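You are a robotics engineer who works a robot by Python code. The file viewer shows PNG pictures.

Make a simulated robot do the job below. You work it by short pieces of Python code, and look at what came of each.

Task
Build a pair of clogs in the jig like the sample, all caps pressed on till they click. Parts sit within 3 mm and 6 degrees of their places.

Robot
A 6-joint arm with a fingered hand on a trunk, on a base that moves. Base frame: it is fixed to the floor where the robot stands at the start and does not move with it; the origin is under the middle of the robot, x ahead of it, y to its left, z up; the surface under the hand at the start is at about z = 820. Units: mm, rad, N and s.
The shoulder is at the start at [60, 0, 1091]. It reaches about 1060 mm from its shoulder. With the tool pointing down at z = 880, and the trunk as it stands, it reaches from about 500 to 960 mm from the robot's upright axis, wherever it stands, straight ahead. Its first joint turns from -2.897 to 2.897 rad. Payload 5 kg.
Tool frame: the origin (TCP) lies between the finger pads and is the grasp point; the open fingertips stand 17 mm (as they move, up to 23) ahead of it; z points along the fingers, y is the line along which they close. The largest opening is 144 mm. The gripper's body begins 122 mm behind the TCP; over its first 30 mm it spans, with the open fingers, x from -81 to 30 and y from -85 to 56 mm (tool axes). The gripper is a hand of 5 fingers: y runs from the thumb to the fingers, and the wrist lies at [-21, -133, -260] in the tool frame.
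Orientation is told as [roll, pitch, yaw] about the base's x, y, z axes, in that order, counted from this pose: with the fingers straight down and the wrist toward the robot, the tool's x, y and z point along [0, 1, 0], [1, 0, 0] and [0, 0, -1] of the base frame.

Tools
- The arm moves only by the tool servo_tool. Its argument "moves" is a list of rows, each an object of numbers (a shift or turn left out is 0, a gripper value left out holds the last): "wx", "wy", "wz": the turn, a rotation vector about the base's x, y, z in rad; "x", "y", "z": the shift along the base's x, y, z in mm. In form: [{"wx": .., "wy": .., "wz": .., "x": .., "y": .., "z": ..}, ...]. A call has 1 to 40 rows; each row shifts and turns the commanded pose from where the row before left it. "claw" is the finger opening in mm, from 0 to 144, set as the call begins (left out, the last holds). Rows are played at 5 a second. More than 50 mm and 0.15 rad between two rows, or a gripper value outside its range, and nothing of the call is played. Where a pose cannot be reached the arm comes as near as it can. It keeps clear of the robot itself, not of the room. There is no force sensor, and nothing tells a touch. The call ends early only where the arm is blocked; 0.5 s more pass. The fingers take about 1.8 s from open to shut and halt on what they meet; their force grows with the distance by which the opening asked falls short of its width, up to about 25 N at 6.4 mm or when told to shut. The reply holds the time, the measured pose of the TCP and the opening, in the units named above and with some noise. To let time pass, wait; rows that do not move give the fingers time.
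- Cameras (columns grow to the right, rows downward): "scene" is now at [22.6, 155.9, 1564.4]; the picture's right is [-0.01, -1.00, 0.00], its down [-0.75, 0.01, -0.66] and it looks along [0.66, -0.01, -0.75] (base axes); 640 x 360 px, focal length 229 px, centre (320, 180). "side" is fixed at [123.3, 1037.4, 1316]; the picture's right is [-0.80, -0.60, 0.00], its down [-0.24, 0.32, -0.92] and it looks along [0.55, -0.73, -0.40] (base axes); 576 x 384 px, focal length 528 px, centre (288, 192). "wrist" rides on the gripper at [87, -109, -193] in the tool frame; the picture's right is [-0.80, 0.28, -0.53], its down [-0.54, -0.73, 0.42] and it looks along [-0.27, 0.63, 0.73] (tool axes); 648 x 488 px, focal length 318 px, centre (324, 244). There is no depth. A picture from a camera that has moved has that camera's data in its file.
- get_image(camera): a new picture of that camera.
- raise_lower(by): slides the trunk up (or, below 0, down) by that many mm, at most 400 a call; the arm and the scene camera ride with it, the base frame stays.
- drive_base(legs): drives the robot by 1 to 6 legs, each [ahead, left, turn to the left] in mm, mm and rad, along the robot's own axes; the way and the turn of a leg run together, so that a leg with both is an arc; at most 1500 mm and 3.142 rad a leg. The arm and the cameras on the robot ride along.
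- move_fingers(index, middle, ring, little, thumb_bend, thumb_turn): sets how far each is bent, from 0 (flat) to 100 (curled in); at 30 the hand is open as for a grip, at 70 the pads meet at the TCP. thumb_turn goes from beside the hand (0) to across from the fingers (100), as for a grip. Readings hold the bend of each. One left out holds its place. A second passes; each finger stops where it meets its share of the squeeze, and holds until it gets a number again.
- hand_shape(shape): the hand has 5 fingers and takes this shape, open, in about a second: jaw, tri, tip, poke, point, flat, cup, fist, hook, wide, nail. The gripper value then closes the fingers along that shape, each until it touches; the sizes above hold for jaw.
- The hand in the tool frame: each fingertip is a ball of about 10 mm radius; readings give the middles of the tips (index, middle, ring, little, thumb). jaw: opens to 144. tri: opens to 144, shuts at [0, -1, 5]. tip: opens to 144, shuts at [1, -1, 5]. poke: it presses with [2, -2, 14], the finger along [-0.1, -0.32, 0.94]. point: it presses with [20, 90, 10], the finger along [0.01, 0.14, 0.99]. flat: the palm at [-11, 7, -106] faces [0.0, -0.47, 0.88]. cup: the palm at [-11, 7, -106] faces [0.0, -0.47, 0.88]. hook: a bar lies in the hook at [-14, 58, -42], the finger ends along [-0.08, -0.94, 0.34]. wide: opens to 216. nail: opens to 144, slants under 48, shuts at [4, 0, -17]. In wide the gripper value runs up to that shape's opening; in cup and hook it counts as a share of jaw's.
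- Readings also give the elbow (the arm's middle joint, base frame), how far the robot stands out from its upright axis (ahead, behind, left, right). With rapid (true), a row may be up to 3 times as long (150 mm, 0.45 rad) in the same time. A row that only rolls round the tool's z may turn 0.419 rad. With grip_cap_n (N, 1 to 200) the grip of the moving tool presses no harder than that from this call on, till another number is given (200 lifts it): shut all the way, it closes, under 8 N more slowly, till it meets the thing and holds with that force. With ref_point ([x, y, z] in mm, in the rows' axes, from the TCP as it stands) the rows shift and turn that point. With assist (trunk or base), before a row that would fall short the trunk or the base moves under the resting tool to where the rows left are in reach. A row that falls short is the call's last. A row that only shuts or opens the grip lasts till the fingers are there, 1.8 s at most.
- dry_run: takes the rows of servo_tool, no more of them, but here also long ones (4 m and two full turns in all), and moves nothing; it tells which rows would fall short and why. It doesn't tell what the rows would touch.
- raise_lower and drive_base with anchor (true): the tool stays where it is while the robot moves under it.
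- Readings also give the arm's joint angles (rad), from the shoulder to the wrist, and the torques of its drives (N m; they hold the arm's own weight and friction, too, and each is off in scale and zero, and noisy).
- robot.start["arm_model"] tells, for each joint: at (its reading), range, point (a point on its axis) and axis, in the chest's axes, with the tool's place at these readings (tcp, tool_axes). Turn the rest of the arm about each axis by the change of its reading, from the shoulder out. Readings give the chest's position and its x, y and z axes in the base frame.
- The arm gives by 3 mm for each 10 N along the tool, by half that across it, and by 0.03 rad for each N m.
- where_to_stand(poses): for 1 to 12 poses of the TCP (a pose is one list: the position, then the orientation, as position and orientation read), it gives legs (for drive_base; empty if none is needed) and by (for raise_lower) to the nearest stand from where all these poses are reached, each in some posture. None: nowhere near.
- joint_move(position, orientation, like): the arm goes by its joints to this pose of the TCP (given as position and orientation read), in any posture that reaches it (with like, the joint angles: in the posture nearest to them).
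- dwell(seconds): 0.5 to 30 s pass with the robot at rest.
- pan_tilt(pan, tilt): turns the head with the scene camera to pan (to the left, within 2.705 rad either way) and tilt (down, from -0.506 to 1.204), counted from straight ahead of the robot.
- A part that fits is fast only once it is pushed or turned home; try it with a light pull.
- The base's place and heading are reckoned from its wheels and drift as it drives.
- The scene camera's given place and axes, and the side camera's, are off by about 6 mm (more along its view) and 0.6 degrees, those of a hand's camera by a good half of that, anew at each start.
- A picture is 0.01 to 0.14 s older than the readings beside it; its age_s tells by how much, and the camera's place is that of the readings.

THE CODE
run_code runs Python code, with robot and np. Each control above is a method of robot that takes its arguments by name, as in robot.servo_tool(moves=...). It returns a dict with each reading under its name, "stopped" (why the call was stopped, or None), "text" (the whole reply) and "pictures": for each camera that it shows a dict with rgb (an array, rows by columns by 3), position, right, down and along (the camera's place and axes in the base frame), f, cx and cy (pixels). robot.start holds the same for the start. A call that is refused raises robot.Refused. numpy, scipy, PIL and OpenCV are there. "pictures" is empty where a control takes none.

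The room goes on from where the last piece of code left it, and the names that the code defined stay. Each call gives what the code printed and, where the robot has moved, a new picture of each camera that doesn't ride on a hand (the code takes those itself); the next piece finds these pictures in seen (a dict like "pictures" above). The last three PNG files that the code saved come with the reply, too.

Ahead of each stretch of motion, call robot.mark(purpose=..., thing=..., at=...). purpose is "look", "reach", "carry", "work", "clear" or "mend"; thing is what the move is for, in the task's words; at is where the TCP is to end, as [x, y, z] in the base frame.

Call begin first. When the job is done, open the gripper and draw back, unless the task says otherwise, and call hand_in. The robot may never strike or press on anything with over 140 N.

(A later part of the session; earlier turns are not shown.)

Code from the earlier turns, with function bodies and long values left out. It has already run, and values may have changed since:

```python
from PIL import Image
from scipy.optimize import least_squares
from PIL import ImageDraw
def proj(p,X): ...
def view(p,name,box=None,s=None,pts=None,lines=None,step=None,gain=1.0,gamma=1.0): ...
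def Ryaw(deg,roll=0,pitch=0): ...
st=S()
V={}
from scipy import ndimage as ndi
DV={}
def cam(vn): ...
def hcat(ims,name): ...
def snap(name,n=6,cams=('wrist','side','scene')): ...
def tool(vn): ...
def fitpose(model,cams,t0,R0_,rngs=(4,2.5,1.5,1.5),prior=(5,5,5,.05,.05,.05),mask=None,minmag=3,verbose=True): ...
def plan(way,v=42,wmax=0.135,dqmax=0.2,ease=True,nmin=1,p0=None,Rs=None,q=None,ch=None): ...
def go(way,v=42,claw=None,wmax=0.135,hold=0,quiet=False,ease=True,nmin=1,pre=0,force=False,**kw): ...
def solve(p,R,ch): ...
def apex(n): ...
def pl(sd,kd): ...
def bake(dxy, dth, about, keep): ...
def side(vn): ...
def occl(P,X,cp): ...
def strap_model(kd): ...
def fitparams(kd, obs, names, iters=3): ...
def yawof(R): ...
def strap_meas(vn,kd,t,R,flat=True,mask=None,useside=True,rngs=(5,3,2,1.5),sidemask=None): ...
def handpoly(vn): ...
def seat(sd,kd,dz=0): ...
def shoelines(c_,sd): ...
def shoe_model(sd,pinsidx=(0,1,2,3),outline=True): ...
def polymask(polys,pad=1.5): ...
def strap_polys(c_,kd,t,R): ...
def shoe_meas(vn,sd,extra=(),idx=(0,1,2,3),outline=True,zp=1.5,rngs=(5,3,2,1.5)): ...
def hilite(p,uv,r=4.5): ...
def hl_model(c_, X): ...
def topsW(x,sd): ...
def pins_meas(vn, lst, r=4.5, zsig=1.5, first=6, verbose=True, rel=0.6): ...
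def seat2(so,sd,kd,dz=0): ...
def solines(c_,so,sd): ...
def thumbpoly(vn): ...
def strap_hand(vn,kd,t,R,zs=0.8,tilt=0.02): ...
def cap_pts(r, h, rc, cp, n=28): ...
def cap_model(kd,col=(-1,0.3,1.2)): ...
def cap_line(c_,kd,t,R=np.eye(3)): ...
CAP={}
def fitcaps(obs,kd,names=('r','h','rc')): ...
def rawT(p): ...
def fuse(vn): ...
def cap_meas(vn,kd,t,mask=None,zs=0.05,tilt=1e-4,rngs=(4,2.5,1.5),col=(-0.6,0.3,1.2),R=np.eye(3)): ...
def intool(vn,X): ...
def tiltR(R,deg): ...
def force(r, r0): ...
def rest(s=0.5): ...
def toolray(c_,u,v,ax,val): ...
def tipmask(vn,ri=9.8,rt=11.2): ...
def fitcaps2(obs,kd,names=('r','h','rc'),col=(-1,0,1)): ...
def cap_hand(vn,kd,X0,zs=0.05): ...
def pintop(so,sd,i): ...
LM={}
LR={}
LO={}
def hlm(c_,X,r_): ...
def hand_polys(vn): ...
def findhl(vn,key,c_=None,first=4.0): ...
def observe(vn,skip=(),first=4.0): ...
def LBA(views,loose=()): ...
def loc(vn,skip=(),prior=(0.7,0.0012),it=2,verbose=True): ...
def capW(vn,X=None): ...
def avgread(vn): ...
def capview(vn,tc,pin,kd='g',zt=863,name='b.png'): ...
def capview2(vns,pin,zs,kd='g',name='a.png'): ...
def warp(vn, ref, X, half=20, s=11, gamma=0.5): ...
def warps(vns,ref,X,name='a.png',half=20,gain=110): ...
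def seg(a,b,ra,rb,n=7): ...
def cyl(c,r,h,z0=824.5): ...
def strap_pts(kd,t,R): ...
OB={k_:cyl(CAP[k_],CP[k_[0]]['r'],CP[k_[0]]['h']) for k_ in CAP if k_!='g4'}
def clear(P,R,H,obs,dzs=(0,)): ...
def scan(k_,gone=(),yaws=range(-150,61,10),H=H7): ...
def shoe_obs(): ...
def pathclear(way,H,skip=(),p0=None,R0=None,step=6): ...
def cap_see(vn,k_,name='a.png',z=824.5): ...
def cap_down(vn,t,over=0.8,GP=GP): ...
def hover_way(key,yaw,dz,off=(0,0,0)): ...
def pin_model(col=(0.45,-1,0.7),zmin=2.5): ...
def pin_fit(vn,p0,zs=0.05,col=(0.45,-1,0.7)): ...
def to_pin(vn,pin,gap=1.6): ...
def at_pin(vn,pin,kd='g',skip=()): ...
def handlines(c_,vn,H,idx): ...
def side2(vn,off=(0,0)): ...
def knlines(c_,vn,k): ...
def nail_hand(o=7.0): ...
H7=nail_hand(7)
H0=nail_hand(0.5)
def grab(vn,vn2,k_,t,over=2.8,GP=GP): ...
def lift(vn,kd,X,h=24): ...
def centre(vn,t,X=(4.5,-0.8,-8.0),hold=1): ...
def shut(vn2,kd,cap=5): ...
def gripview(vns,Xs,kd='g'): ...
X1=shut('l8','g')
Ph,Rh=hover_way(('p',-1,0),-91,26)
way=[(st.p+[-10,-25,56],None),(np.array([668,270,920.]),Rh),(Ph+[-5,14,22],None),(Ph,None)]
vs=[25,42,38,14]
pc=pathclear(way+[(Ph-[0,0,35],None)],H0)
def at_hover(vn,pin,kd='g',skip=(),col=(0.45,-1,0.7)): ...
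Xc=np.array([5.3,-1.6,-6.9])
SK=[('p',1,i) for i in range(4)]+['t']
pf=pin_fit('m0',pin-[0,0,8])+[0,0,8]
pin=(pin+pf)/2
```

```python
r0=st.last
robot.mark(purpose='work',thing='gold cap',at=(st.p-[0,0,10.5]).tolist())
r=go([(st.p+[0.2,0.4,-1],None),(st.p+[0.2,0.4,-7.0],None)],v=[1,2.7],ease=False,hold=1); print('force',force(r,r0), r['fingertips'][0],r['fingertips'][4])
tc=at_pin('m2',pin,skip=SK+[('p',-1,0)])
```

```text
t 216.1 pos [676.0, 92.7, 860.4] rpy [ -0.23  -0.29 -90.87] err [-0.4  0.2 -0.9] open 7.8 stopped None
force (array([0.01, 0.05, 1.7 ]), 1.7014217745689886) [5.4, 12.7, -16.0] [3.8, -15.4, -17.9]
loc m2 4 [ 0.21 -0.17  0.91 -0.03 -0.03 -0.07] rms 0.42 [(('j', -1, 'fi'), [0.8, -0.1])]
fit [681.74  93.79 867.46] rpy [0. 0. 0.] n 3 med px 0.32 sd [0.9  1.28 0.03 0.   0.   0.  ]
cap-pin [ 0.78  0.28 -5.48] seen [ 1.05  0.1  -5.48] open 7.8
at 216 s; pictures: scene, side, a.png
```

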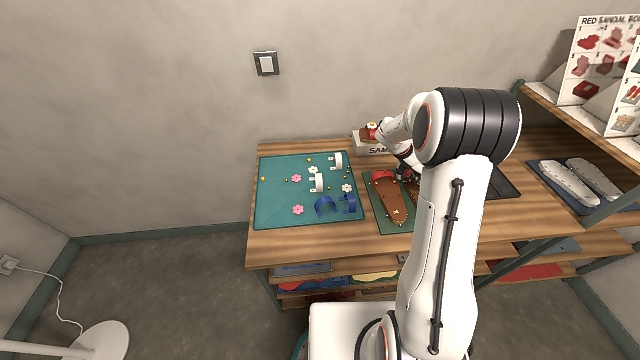

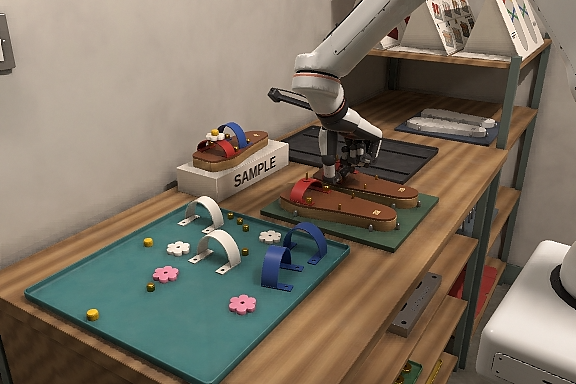

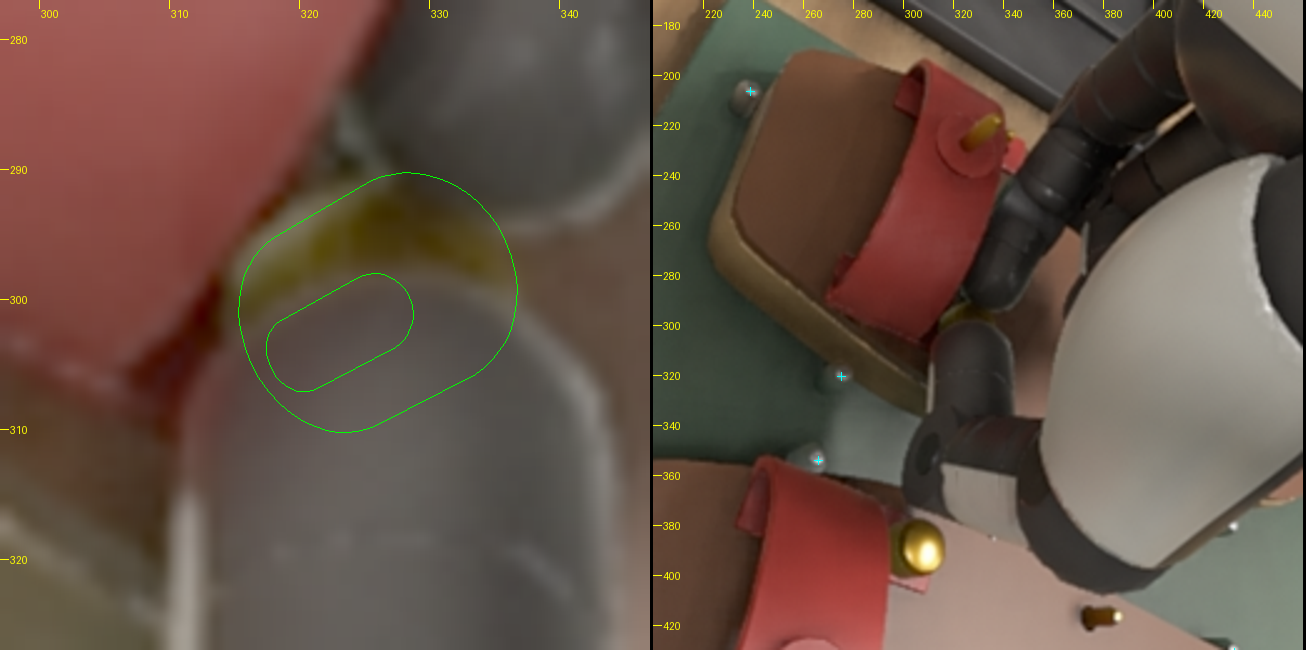

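```python
def press(vn,d,skip,pin,kd='g',lat=(0,0)):
    r=go([(st.p+[lat[0],lat[1],-d],None)],v=1.8,ease=False,hold=1,claw=0,grip_cap_n=20); snap(vn); loc(vn,skip=skip)
    print('press force',force(r,r0),'tool',tool(vn)[0],'deflection',tool(vn)[0][2]-st.p[2],'cap z',capW(vn)[2]); return tool(vn)[0][2]-st.p[2]
def pull(vn,d,skip):
    r=go([(st.p+[0,0,d],None)],v=3.6,ease=False,hold=1,claw=0,grip_cap_n=6); snap(vn); loc(vn,skip=skip)
    print('pull force',force(r,r0),'tool',tool(vn)[0],'open',r['opening'])
def pullview(vns,pin):
    warps(vns,vns[0],pin+[0,0,2],'a.png',half=30)
    uv=proj(side(vns[0]),pin); hcat([view(side(v_),None,(uv[0]-35,uv[1]-28,uv[0]+35,uv[1]+28),6.6,gamma=0.7) for v_ in vns],'b.png')
SK2=SK+[('p',-1,i) for i in range(4)]
df=press('m3',10.8,SK2,pin,lat=(-0.5,0)); pull('m4',df+6.8,SK2); pullview(['m2','m3','m4'],pin)
```

```text
t 217.8 pos [676.4, 92.4, 858.2] rpy [  0.29  -0.4  -90.99] err [ 0.5 -0.1  7.7] open 8.6 stopped None
loc m3 4 [ 0.79 -0.45  0.99 -0.02 -0.   -0.  ] rms 0.39 [(('j', 1, 'fi'), [-0.2, -1.0])]
press force (array([-3.47,  1.21, 18.87]), 16.383645677490264) tool [676.42  92.36 859.  ] deflection 8.508592758257691 cap z 865.9155069971268
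t 219.1 pos [676.6, 92.4, 865.3] rpy [ -0.29  -0.11 -90.99] err [ 0.7 -0.1 -0.5] open 6.3 stopped None
loc m4 4 [ 0.35  0.19  0.31 -0.01 -0.03 -0.04] rms 0.33 [(('j', -1, 'fi'), [0.8, 0.1])]
pull force (array([-0.58,  1.25, -0.4 ]), -0.9384316721707278) tool [675.28  92.81 864.8 ] open 6.3
at 219 s; pictures: scene, side, a.png, b.png
```

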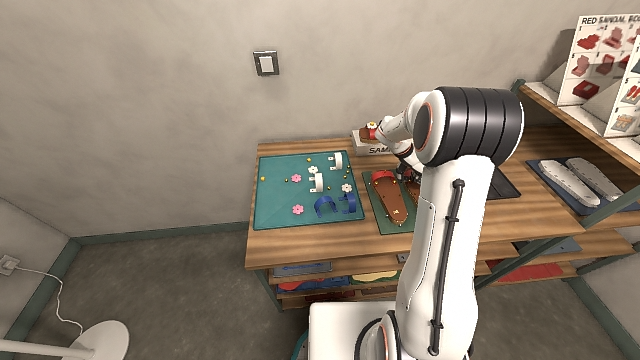

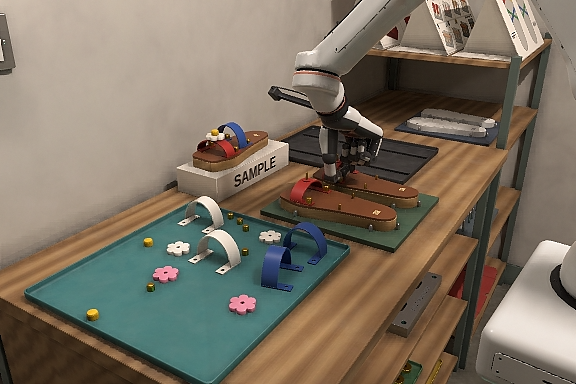

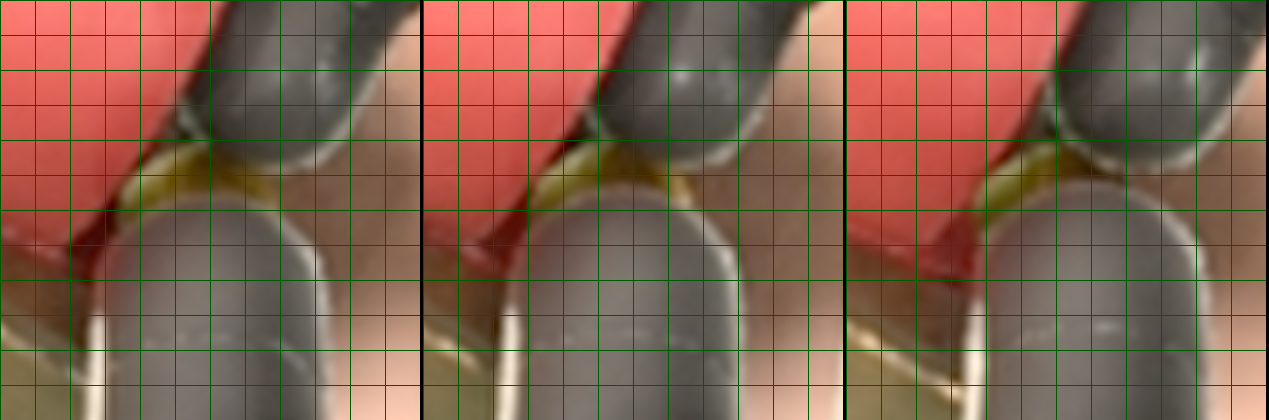

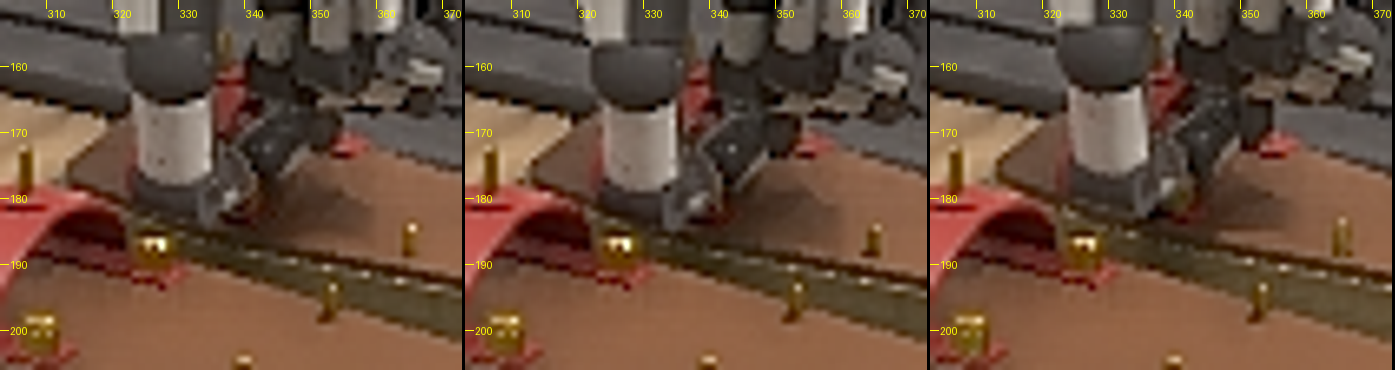

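```python
def shift_of(a,b,uv,h=(6,6)):
    A=ndi.gaussian_filter(np.array(a,float),(0.7,0.7,0));B=ndi.gaussian_filter(np.array(b,float),(0.7,0.7,0))
    ys,xs=np.mgrid[int(uv[1])-h[1]:int(uv[1])+h[1]+1,int(uv[0])-h[0]:int(uv[0])+h[0]+1]
    def res(x): return np.concatenate([(ndi.map_coordinates(B[...,k],[ys+x[1],xs+x[0]],order=1)*x[2]-A[ys,xs,k]).ravel() for k in range(3)])
    return least_squares(res,[0.01,0.01,1],diff_step=None,x_scale=[1,1,.05],loss='soft_l1',f_scale=5).x[:2]
for nm,uv,h in(('toe',(315,177),(4,5)),('heelpin L',(365,186),(4,5)),('edge mid',(362,191),(6,3)),('edge',(346,187),(4,2)),('tab r',(355,172),(4,3)),('38',(405,193),(8,5)),('left shoe',(308,200),(6,6))):
    print(nm,np.round(shift_of(side('m3')['rgb'],side('m4')['rgb'],uv,h),2),np.round(shift_of(side('m2')['rgb'],side('m3')['rgb'],uv,h),2),np.round(shift_of(side('m0')['rgb'],side('m2')['rgb'],uv,h),2))
ims=[]
for vn in('m1','m3','m4'):
    a=warp(vn,'m1',pin+[20,-10,-8],75,3); ims.append(Image.fromarray((255*np.clip(a/160,0,1)**0.7).astype(np.uint8)))
for im in ims:
    d=ImageDraw.Draw(im)
    for k in range(0,450,45): d.line([k,0,k,450],fill=(0,90,0)); d.line([0,k,450,k],fill=(0,90,0))
hcat(ims,'a.png')
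hcat([view(side(v_),None,(328,168,352,192),19,gamma=0.6) for v_ in ('m2','m3','m4')],'b.png')
hcat([view(cam(v_),None,(295,275,345,325),9,gamma=0.55) for v_ in ('m3','m4','j6')],'c.png')
```

```text
toe [ 0.2  -0.19] [-0.18  0.01] [0.01 0.  ]
heelpin L [ 0.36 -0.79] [ 0.07 -0.  ] [-0.1   0.04]
edge mid [ 3.88 -0.  ] [ 0.01 -0.  ] [ 0.03 -0.04]
edge [-0.94 -0.59] [ 0.05 -0.  ] [1.66 0.16]
tab r [0.33 0.09] [-0.47 -0.  ] [1.47 0.41]
38 [ 0.55 -0.26] [-0.23 -0.05] [0.   0.01]
left shoe [ 0.   -0.01] [0.   0.01] [-0.03 -0.  ]
at 219 s; pictures: a.png, b.png, c.png
```

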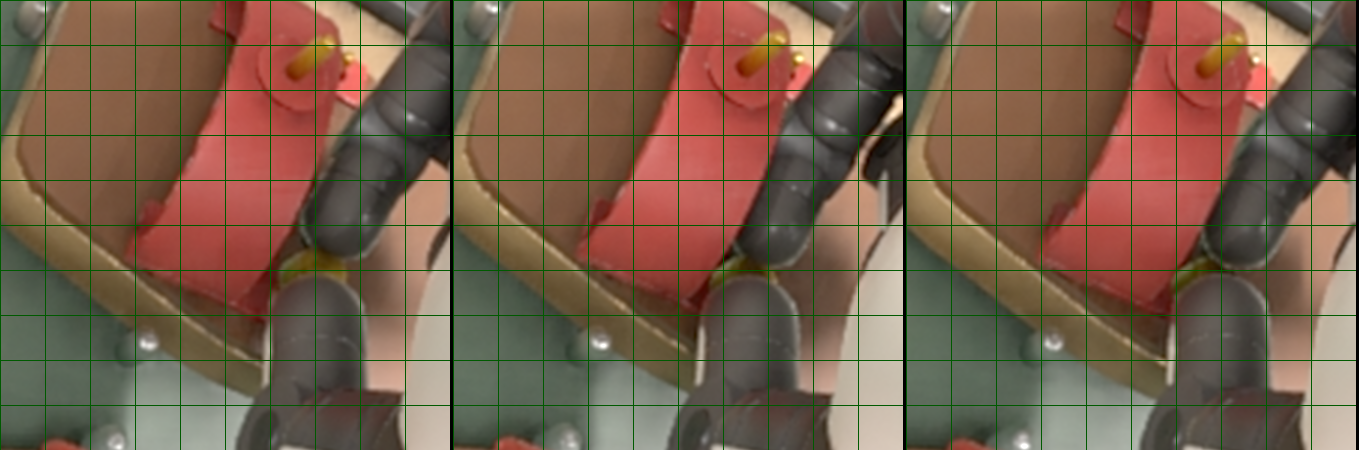

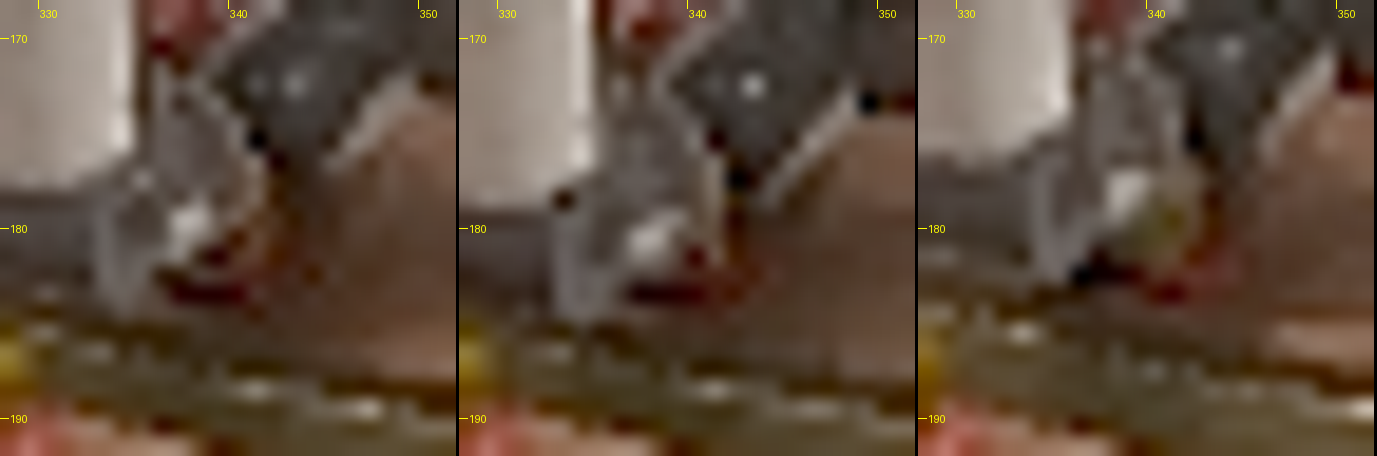

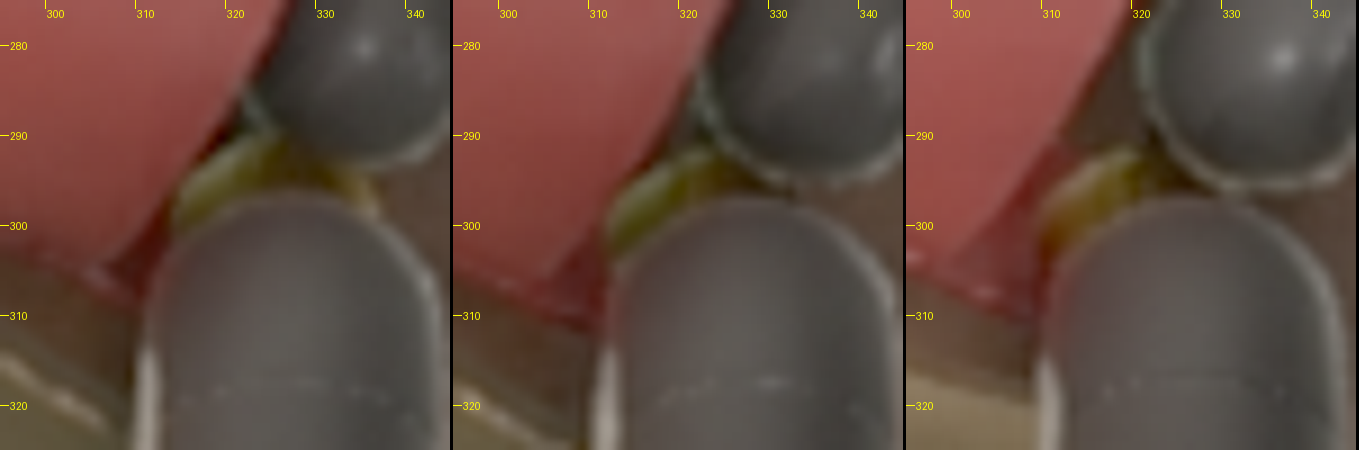

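```python
CAP['g1']=np.array([728.3,590.0,824.5]); OB['g1']=cyl(CAP['g1'],5.85,12)
OB['cm10']=cyl(pin,6,12,863)
# places of the caps by the rim, from the pictures over the jig
for vn in('j0','j1','j7'):
    c_=cam(vn)
    for k_ in('g6','g7','g8'):
        t,_=fitpose(cap_model('g',(-0.8,0.1,1.1)),[c_],CAP[k_],np.eye(3),prior=(4,4,0.05,1e-4,1e-4,1e-4),rngs=(6,4,2.5,1.5),minmag=2.5,verbose=False); print(vn,k_,t)
c_=cam('j0'); rim=np.array([[x,305+(x-741)*0.1,832.5] for x in(700,750,800,830)]); rim2=rim-[0,0,8]
view(c_,'a.png',(0,300,200,480),6,lines=[cap_line(c_,'g',CAP[k_]) for k_ in('g6','g7','g8')]+[proj(c_,rim),proj(c_,rim2)])
scan('g1',yaws=range(-40,11,5))
```

```text
j0 g6 [742.68 340.66 824.5 ]
j0 g7 [772.03 325.58 824.5 ]
j0 g8 [803.44 319.23 824.5 ]
j1 g6 [742.87 340.36 824.5 ]
j1 g7 [772.11 325.35 824.5 ]
j1 g8 [803.34 318.9  824.5 ]
j7 g6 [742.89 340.72 824.5 ]
j7 g7 [772.2  325.62 824.5 ]
j7 g8 [803.45 319.28 824.5 ]
g1  -30:2fp1(m1.0,q6 0.9) -25:4fp1(m0.9,q6 0.8) -20:6fp1(m0.9,q6 0.7) -15:7fp1(m0.9,q6 0.6) -10:9fp1(m0.8,q6 0.6) -5:11fp1(m0.8,q6 0.5) 0:13fp1(m0.8,q6 0.4) 5:15fp1(m0.8,q6 0.3) 10:16fp1(m0.8,q6 0.2)
at 219 s; pictures: a.png
```

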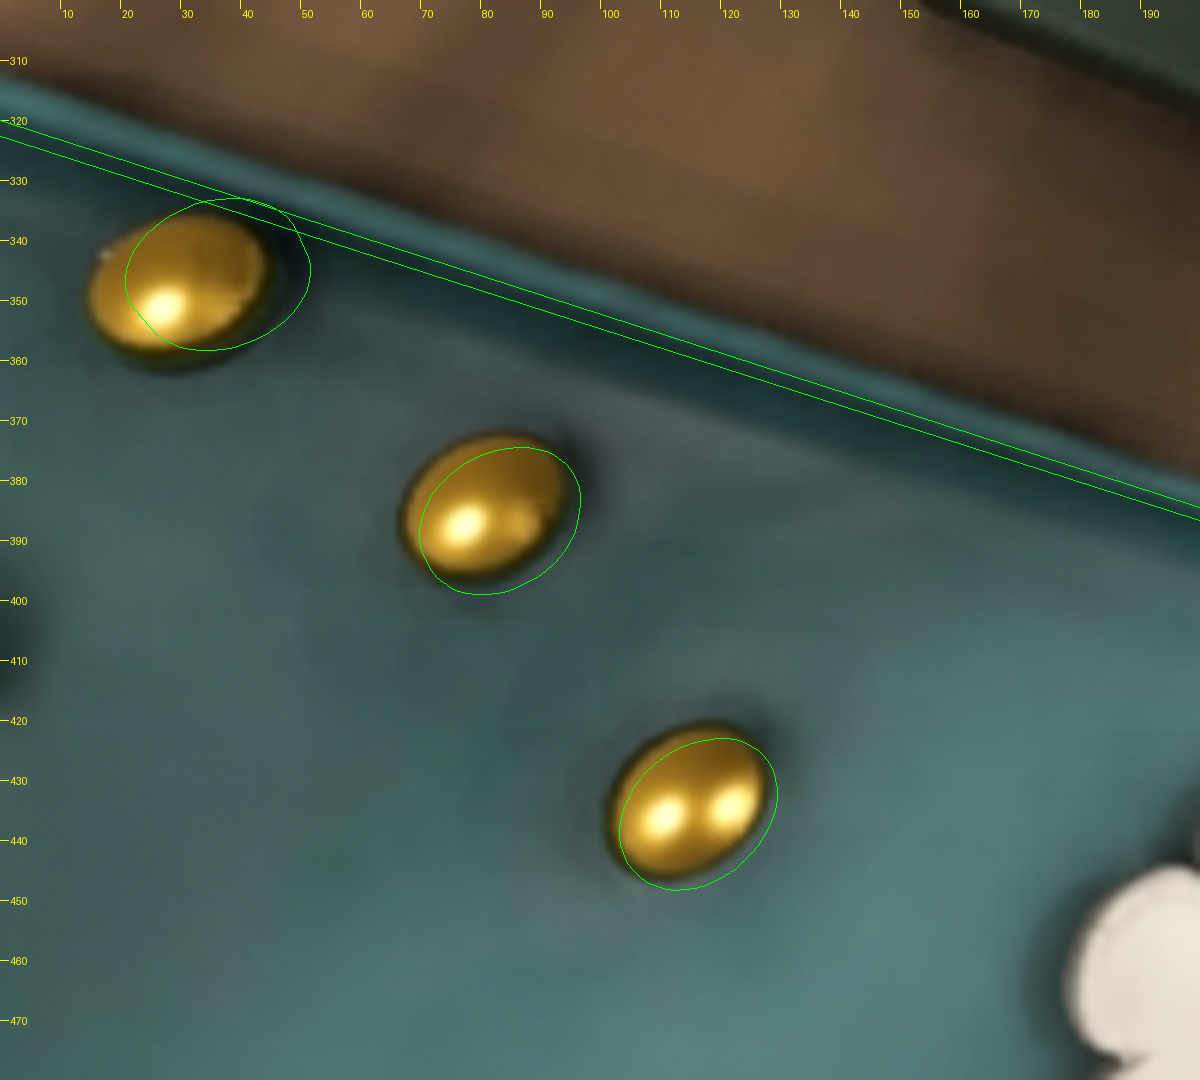

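```python
for k_,p_ in(('g6',(742.8,340.6)),('g7',(772.1,325.5)),('g8',(803.4,319.2))): CAP[k_]=np.r_[p_,824.5]; OB[k_]=cyl(CAP[k_],5.85,12)
GP=np.array([4.5,-0.9,-8.0]); Rg=Ryaw(-18); Pg=CAP['g1']-Rg@GP
p1=st.p+[0,0,-2.8]
way=[(p1+[-1,0,24],None),(p1+[-5,20,58],None),(np.array([672,280,918.]),Ryaw(-75)),(np.array([712,520,900.]),Rg),(Pg+[0,-4,50],Rg),(Pg+[0,0,23],Rg)]; vs=[12,30,42,42,35,18]
pc=pathclear(way,H7,['g1','cm10'],p0=p1); print(pc, plan(way,vs)[3])
assert min(a[0] for a in pc[1:])>2
def letgo(vn,p1,at,skip):
    go([(p1,None)],v=2,ease=False)
    robot.mark(purpose='clear',thing='cap',at=list(map(float,at)))
    r=robot.servo_tool(moves=[dict(x=0.0)],claw=22,grip_cap_n=25); st.last=r; print(r['opening'],r['time_s'])
    snap(vn); loc(vn,skip=skip)
letgo('m5',p1,way[1][0],SK2)
robot.mark(purpose='reach',thing='gold cap',at=Pg.tolist())
go(way,v=vs,hold=1)
snap('n0'); fuse('n0'); t=cap_see('n0','g1')
c_=cam('m5'); hcat([view(c_,None,(240,250,380,430),3.7,gamma=0.6,lines=[cap_line(c_,'g',np.array([pin[0],pin[1],863.]))]),view(side('n0'),None,(280,150,380,225),8,gamma=0.8)],'b.png')
```

```text
[(np.float64(4.9), 'red-1'), (np.float64(9.2), 'red-1'), (np.float64(21.1), 'red1'), (np.float64(35.0), 'w2'), (np.float64(41.8), 'fp1'), (np.float64(18.1), 'fp1')] {'n': 20, 'err': np.float64(0.0), 'q6': np.float64(0.67), 'marg': np.float64(0.65), 'q': array([-0.58,  0.64,  1.69, -1.15,  0.7 ,  1.47])}
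t 219.8 pos [676.7, 92.9, 863.9] rpy [ -0.17  -0.23 -90.99] err [0.8 0.4 0.9] open 4.7 stopped None
22.5 221.5
loc m5 5 [ 0.08 -0.46 -0.25 -0.01 -0.03  0.03] rms 0.59 [(('j', -1, 'fi'), [0.9, -1.2])]
t 226.7 pos [728.2, 585.9, 839.4] rpy [ -0.34  -0.23 -18.16] err [ 0.4  0.5 -0.1] open 22.6 stopped None
fit [727.57 590.82 824.5 ] rpy [ 0. -0. -0.] n 22 med px 0.07 sd [0.1  0.09 0.02 0.   0.   0.  ]
cap [727.57 590.82 824.5 ] in tool [ 5.31 -2.35 13.16] tool [728.14 585.12 837.7 ] cmd [727.77 585.44 839.5 ]
at 227 s; pictures: scene, side, a.png, b.png
```

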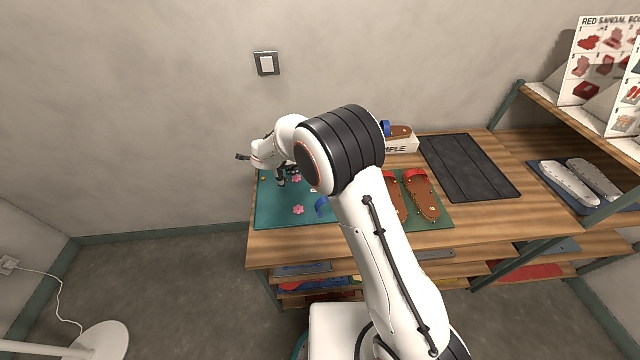

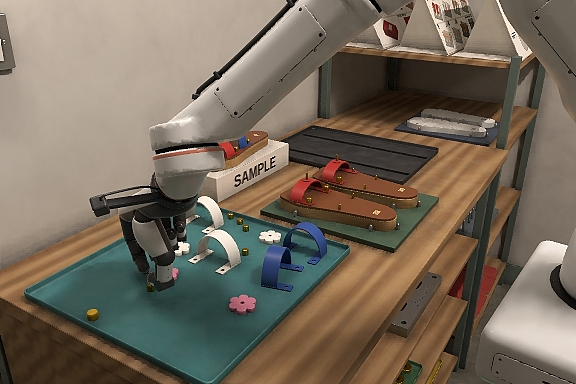

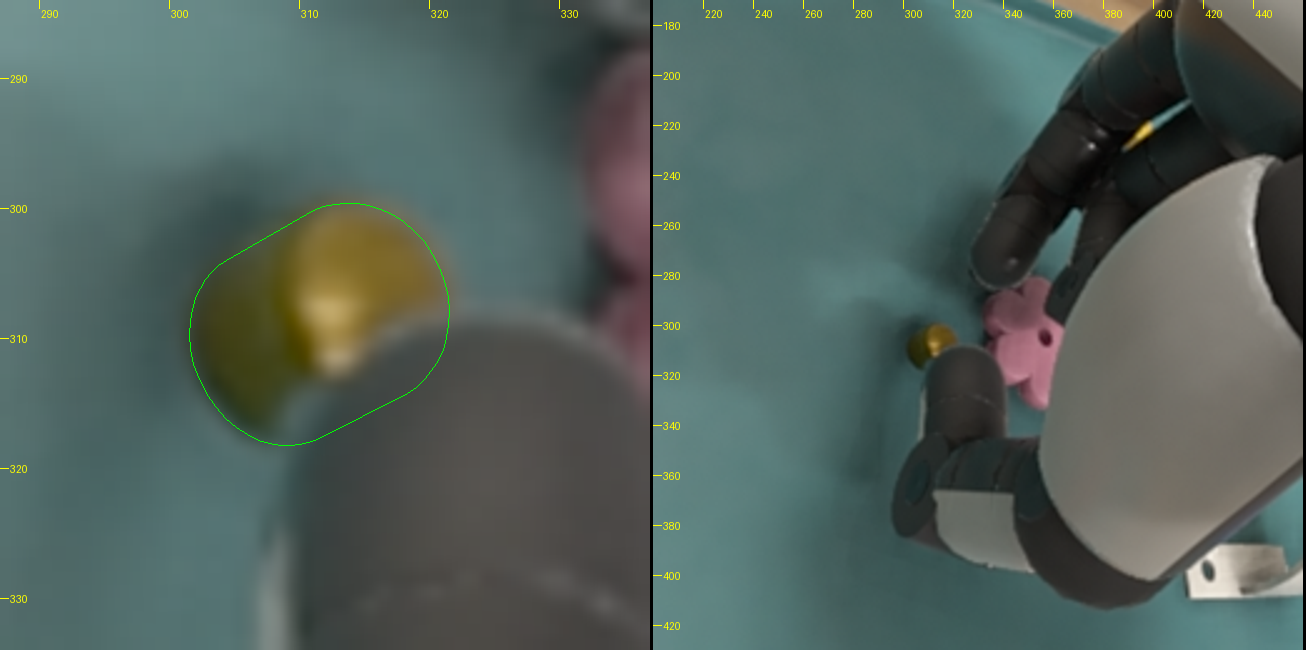

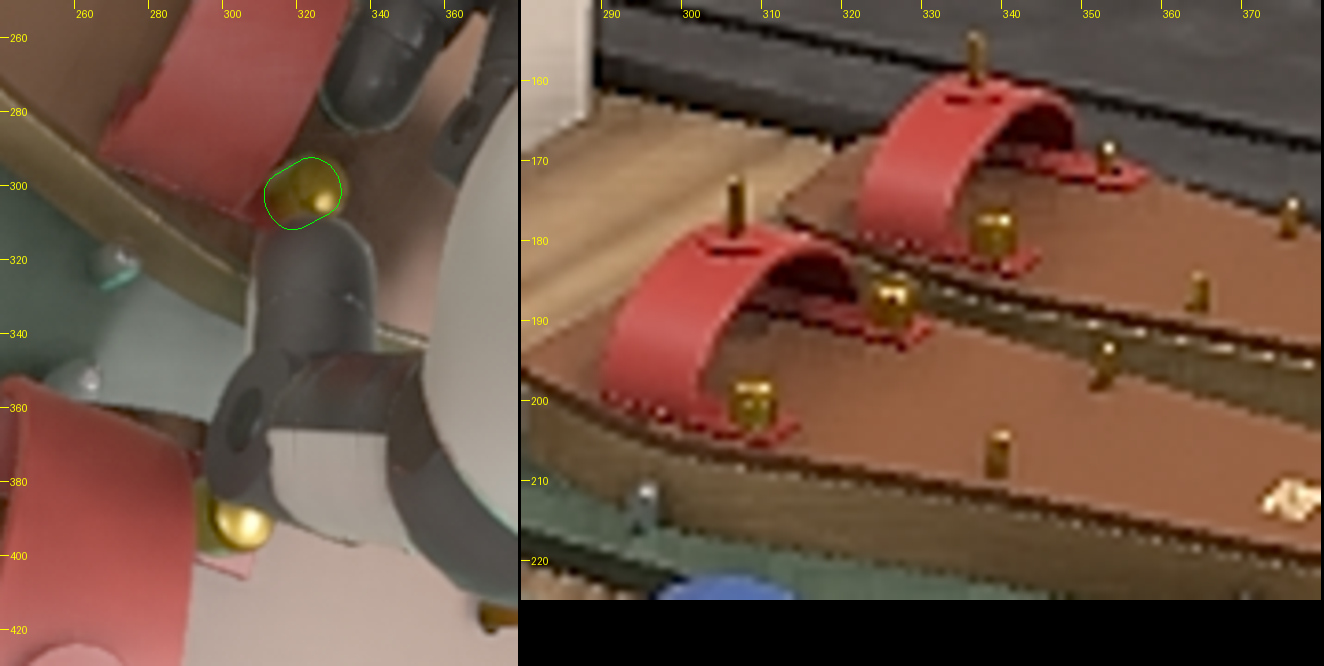

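```python
def fuse2(vn,w=0.45):
    # blend in the commanded height (free air)
    fuse(vn); DV[vn][2]+=w*(st.p[2]-0.7-tool(vn)[0][2])
fuse2('n0'); t=cap_see('n0','g1'); CAP['g1']=t
centre('n0',t,X=(4.8,-1.2,-8.2))
snap('n1'); fuse('n1'); t=cap_see('n1','g1')
```

```text
fit [727.78 590.55 824.5 ] rpy [ 0.  0. -0.] n 22 med px 0.09 sd [0.1  0.09 0.02 0.   0.   0.  ]
cap [727.78 590.55 824.5 ] in tool [ 5.13 -2.07 13.66] tool [728.14 585.12 838.19] cmd [727.77 585.44 839.5 ]
t 228.1 pos [729.0, 584.7, 818.5] rpy [ -0.23  -0.23 -18.16] err [ 2.  -1.2  0.9] open 22.8 stopped None
force (array([1.43, 0.73, 0.65]), 1.6921961551538367)
fit [727.28 591.11 824.5 ] rpy [-0.  0. -0.] n 26 med px 0.16 sd [0.11 0.1  0.03 0.   0.   0.  ]
cap [727.28 591.11 824.5 ] in tool [ 4.72 -2.52 -7.44] tool [728.22 585.79 817.1 ] cmd [727.04 585.89 817.64]
at 228 s; pictures: scene, side, a.png
```

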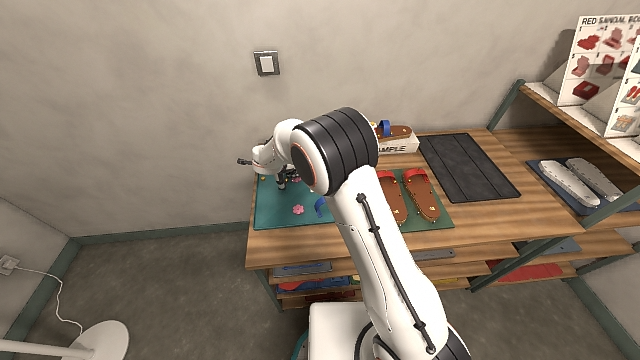

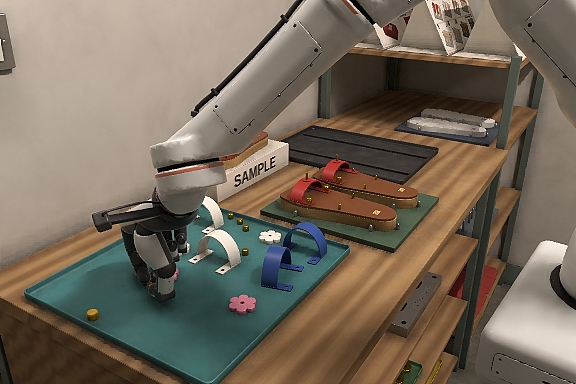

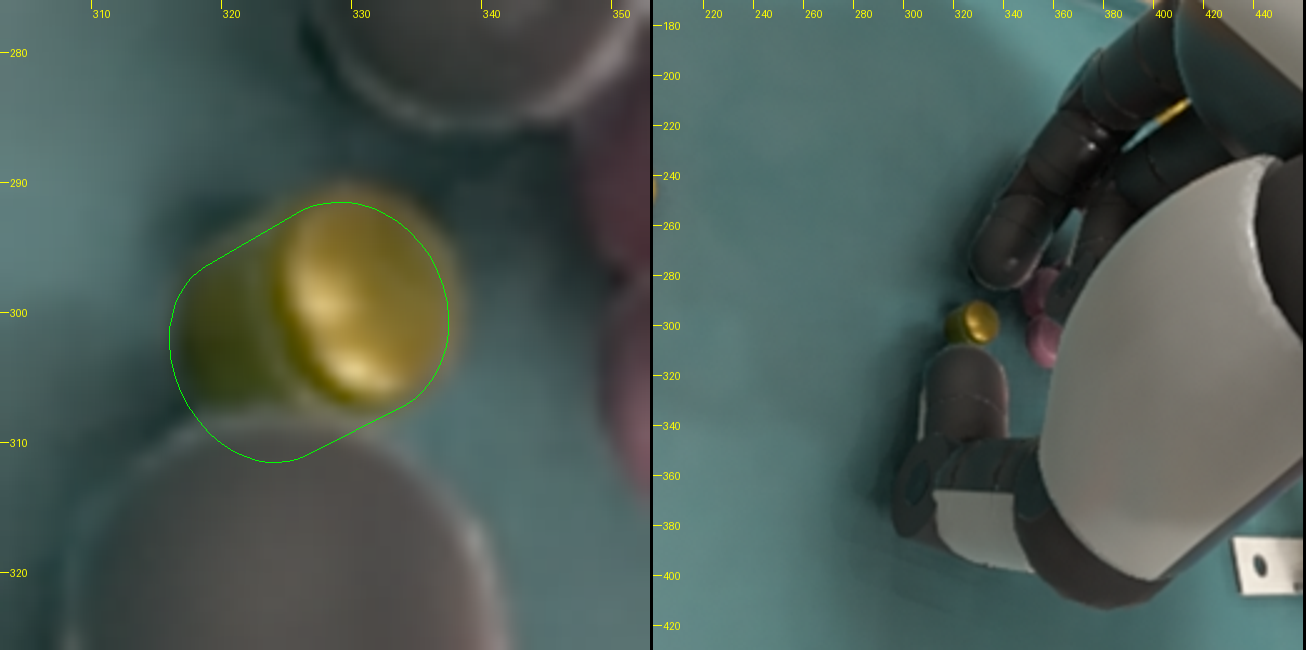

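```python
def shut(vn2,kd,cap=5,dz=0,d=(0,0)):
    r=go([(st.p+[d[0],d[1],-dz],None)],claw=0,grip_cap_n=cap,hold=4)
    snap(vn2); fuse(vn2); rd=V[vn2]['read']; print(rd['fingertips'][0],rd['fingertips'][4],rd['opening'],'tool',tool(vn2)[0])
    z=824.5-tool(vn2)[0][2]; t2=cap_hand(vn2,kd,np.array([4.5,-0.9,-z])); X=intool(vn2,t2); print('in tool',X); return X
X1=shut('n2','g',dz=0.8)
Ph,Rh=hover_way(('p',-1,1),-78,26)
robot.mark(purpose='carry',thing='gold cap',at=(Ph-[0,0,36]).tolist()); Xc=lift('n3','g',X1)
gripview(['n2','n3'],[X1,X1])
```

```text
t 230.0 pos [728.9, 584.4, 818.1] rpy [ -0.23  -0.23 -18.16] err [ 1.9 -1.5  1.3] open 7.7 stopped None
[5.4, 12.4, -16.2] [2.7, -15.9, -18.4] 7.7 tool [728.1  585.53 816.67]
fit [728.03 590.52 824.47] rpy [ 0. -0. -0.] n 9 med px 0.15 sd [0.29 0.17 0.02 0.   0.   0.  ]
in tool [ 4.67 -1.59 -7.83]
t 231.0 pos [728.0, 586.5, 842.4] rpy [ -0.4   -0.17 -18.16] err [1.  0.6 1.6] open 7.3 stopped None
fit [726.73 591.58 848.45] rpy [-0.  0.  0.] n 12 med px 0.19 sd [0.21 0.16 0.03 0.   0.   0.  ]
after lift [ 5.56 -2.51 -7.84] 7.3
at 231 s; pictures: scene, side, a.png, b.png
```

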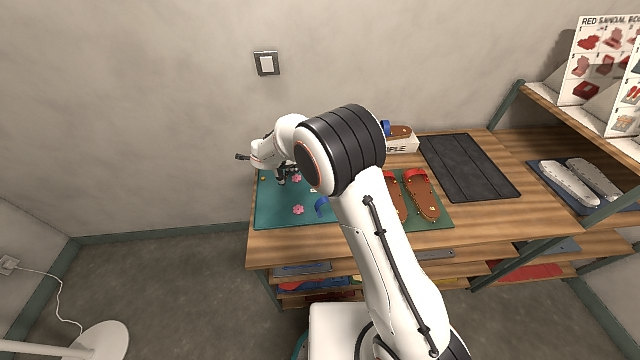

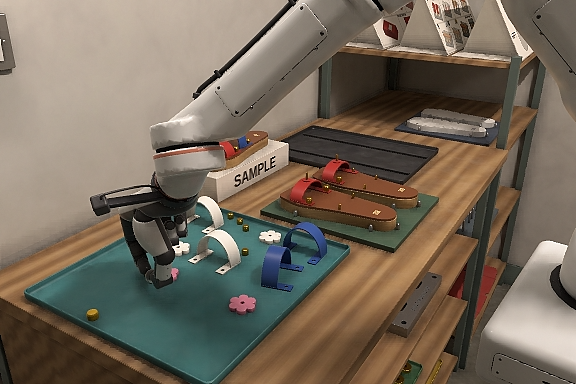

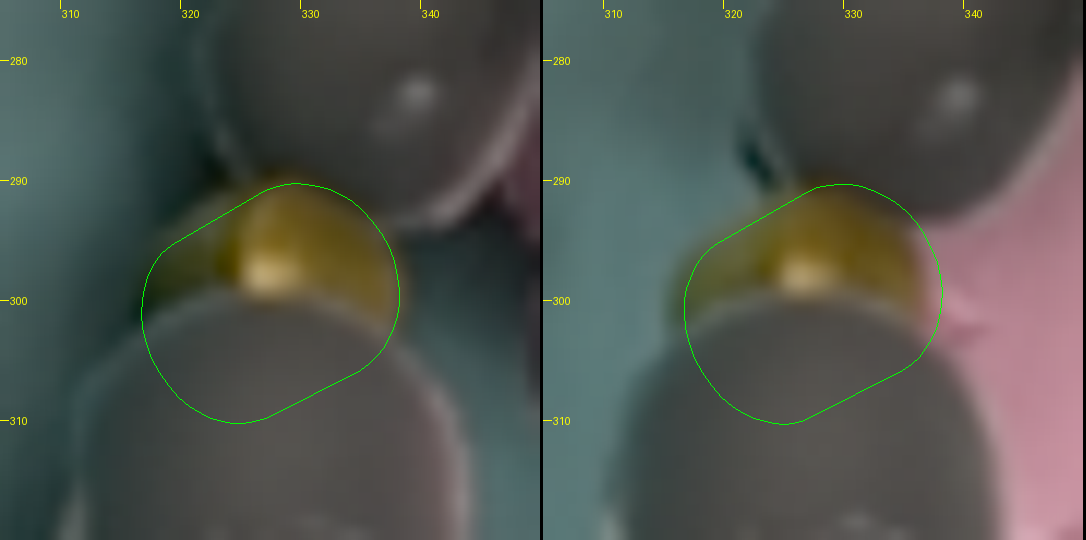

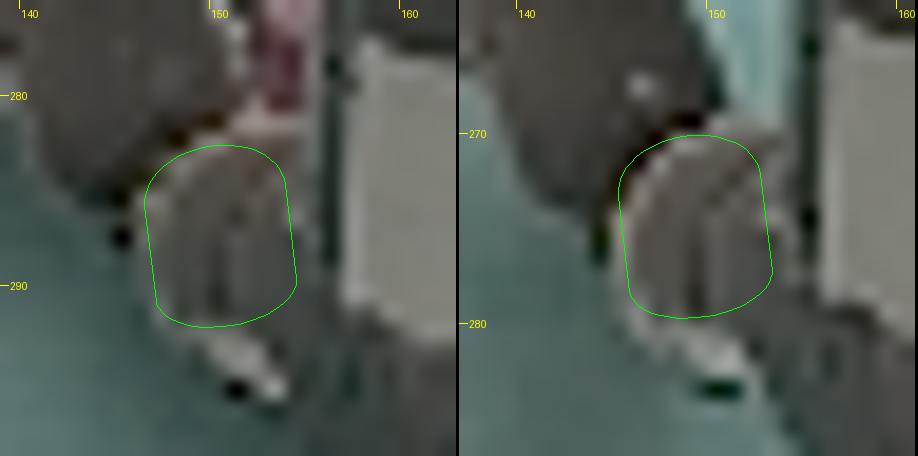

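```python
Xc=np.array([4.9,-1.5,-6.8]); OB.pop('g1')
pin=LM[('p',-1,1)].copy()
Ph,Rh=hover_way(('p',-1,1),-78,26)
way=[(st.p+[-4,-25,58],None),(np.array([672,270,920.]),Rh),(Ph+[-4,14,24],None),(Ph,None)]; vs=[25,42,38,14]
pc=pathclear(way+[(Ph-[0,0,35],None)],H0); print(pc,plan(way,vs)[3]); assert min(a[0] for a in pc[:-1])>4
go(way,v=vs,hold=1)
pf=at_hover('n4',pin,skip=SK2)
view(cam('n4'),'b.png',None,2,gamma=0.8,pts=[proj(cam('n4'),hlm(cam('n4'),LM[k_],LR[k_])) for k_ in LM])
```

```text
[(np.float64(20.0), 'fp1'), (np.float64(36.2), 'w2'), (np.float64(19.6), 'red1'), (np.float64(15.4), 'red-1'), (np.float64(2.6), 'red-1')] {'n': 20, 'err': np.float64(0.0), 'q6': np.float64(0.7), 'marg': np.float64(0.68), 'q': array([ 0.29,  0.48,  1.79, -1.12,  0.87,  1.48])}
t 236.0 pos [684.4, 18.3, 893.0] rpy [ -0.29  -0.06 -78.04] err [1.4 0.5 0.8] open 6.9 stopped None
loc n4 3 [-0.75  0.47  1.37  0.01  0.02  0.01] rms 0.26 []
fit [687.17  21.95 900.01] rpy [ 0.  0. -0.] n 2 med px 0.18 sd [0.61 1.4  0.03 0.   0.   0.  ]
cap in tool [ 4.83 -1.55 -6.8 ] open 6.9
fit [687.75  20.71 862.96] rpy [-0. -0.  0.] n 22 med px 0.11 sd [0.1  0.11 0.02 0.   0.   0.  ]
pin fit - map [ 0.25  0.38 -0.  ] cap-pin [-0.26  1.6  27.05]
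at 236 s; pictures: scene, side, a.png, b.png
```

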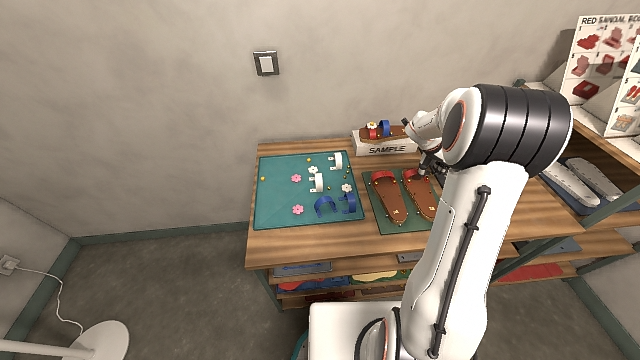

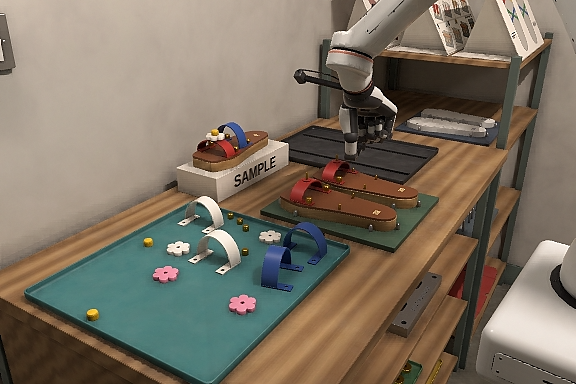

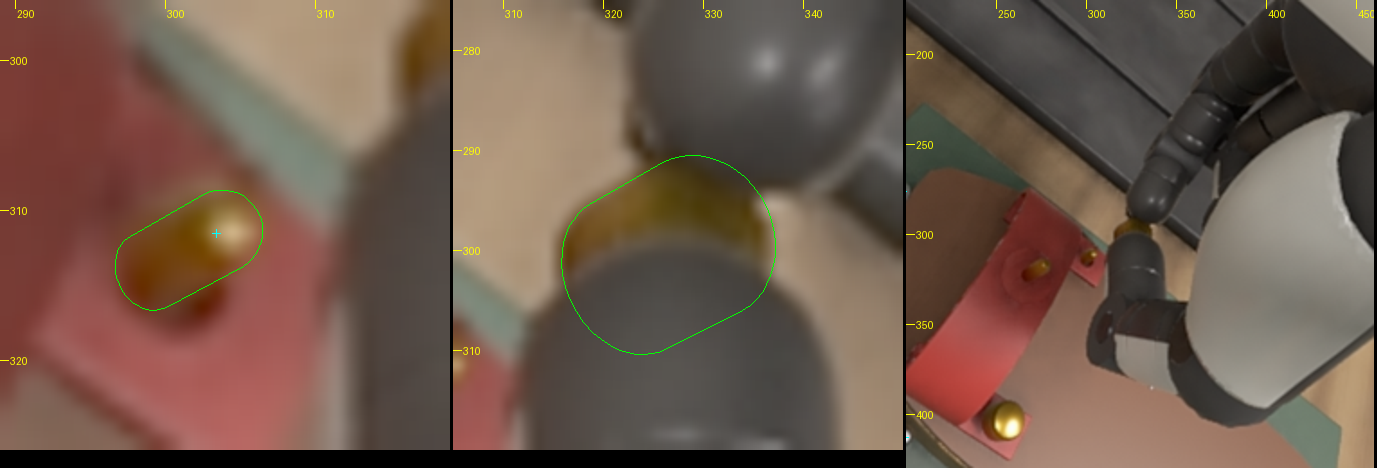

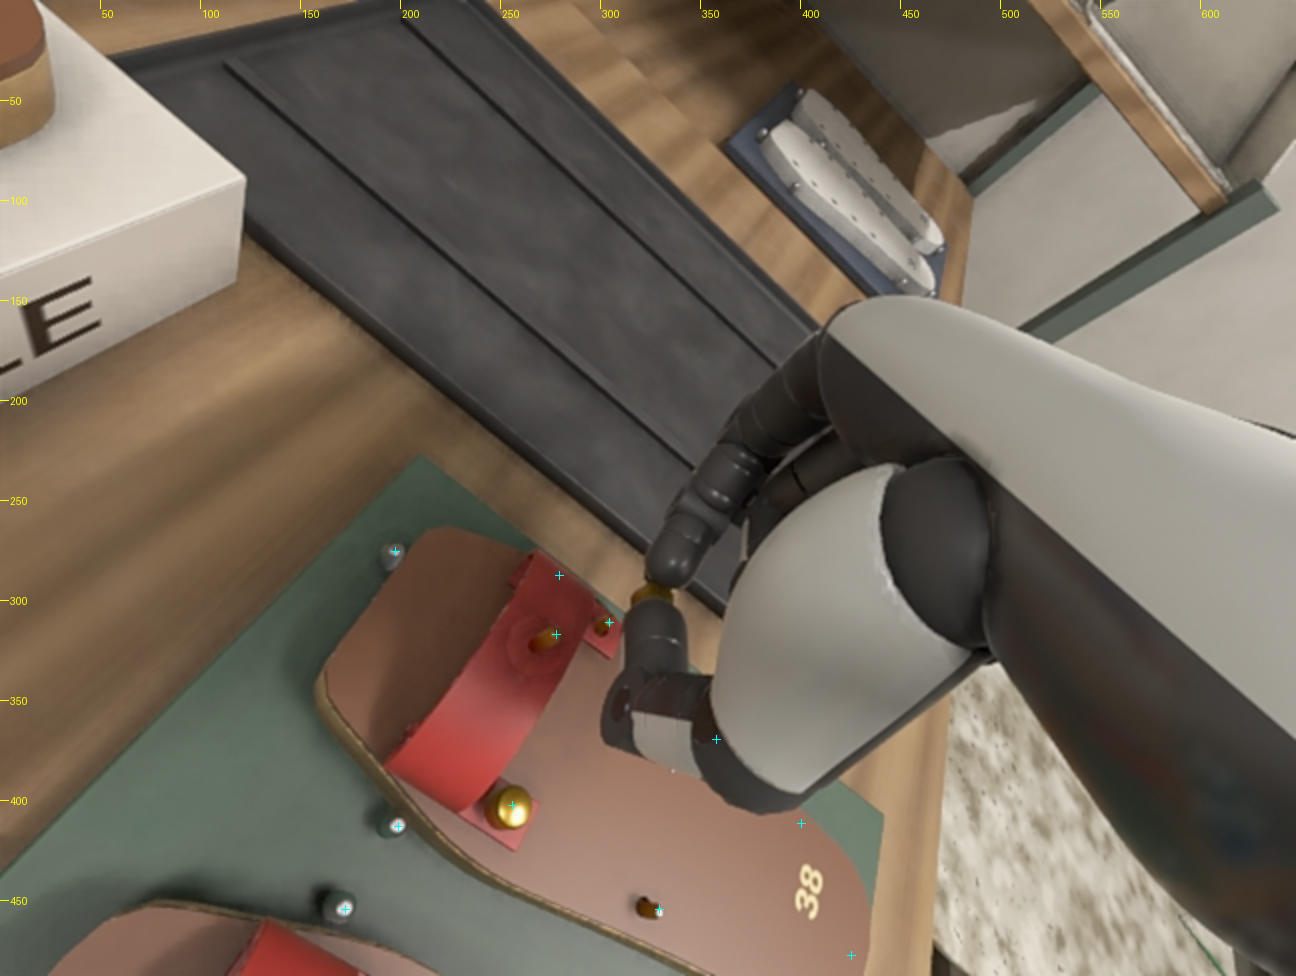

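```python
def relm(vn,key):
    q=findhl(vn,key); c_=cam(vn)
    if q is None: print('not found',key); return
    s=least_squares(lambda x:proj(c_,hlm(c_,np.r_[x,LM[key][2]],LR[key]))-q,LM[key][:2]); print(key,'moved',s.x-LM[key][:2]); LM[key]=np.r_[s.x,LM[key][2]]
relm('n4',('p',-1,2)); relm('n4',('p',-1,1))
pin=(LM[('p',-1,1)]+pf)/2; print(pin)
SK3=[k_ for k_ in SK2 if k_!=('p',-1,2)]
to_pin('n4',pin,gap=2.0); tc=at_pin('n5',pin,skip=SK3)
```

```text
('p', -1, 2) moved [-0.69  0.7 ]
('p', -1, 1) moved [-0.15  0.29]
[687.55  20.66 870.96]
t 237.5 pos [684.8, 18.1, 868.2] rpy [ -0.29  -0.11 -77.98] err [1.5 1.5 1.1] open 6.9 stopped None
loc n5 4 [ 0.1   0.83  2.12  0.   -0.01 -0.01] rms 0.3 [(('j', -1, 'toe'), [0.0, -0.8])]
fit [687.53  20.3  875.63] rpy [ 0. -0.  0.] n 3 med px 0.04 sd [0.18 0.66 0.02 0.   0.   0.  ]
cap-pin [0.27 0.07 2.67] seen [-0.02 -0.36  2.67] open 6.9
at 238 s; pictures: scene, side, a.png
```

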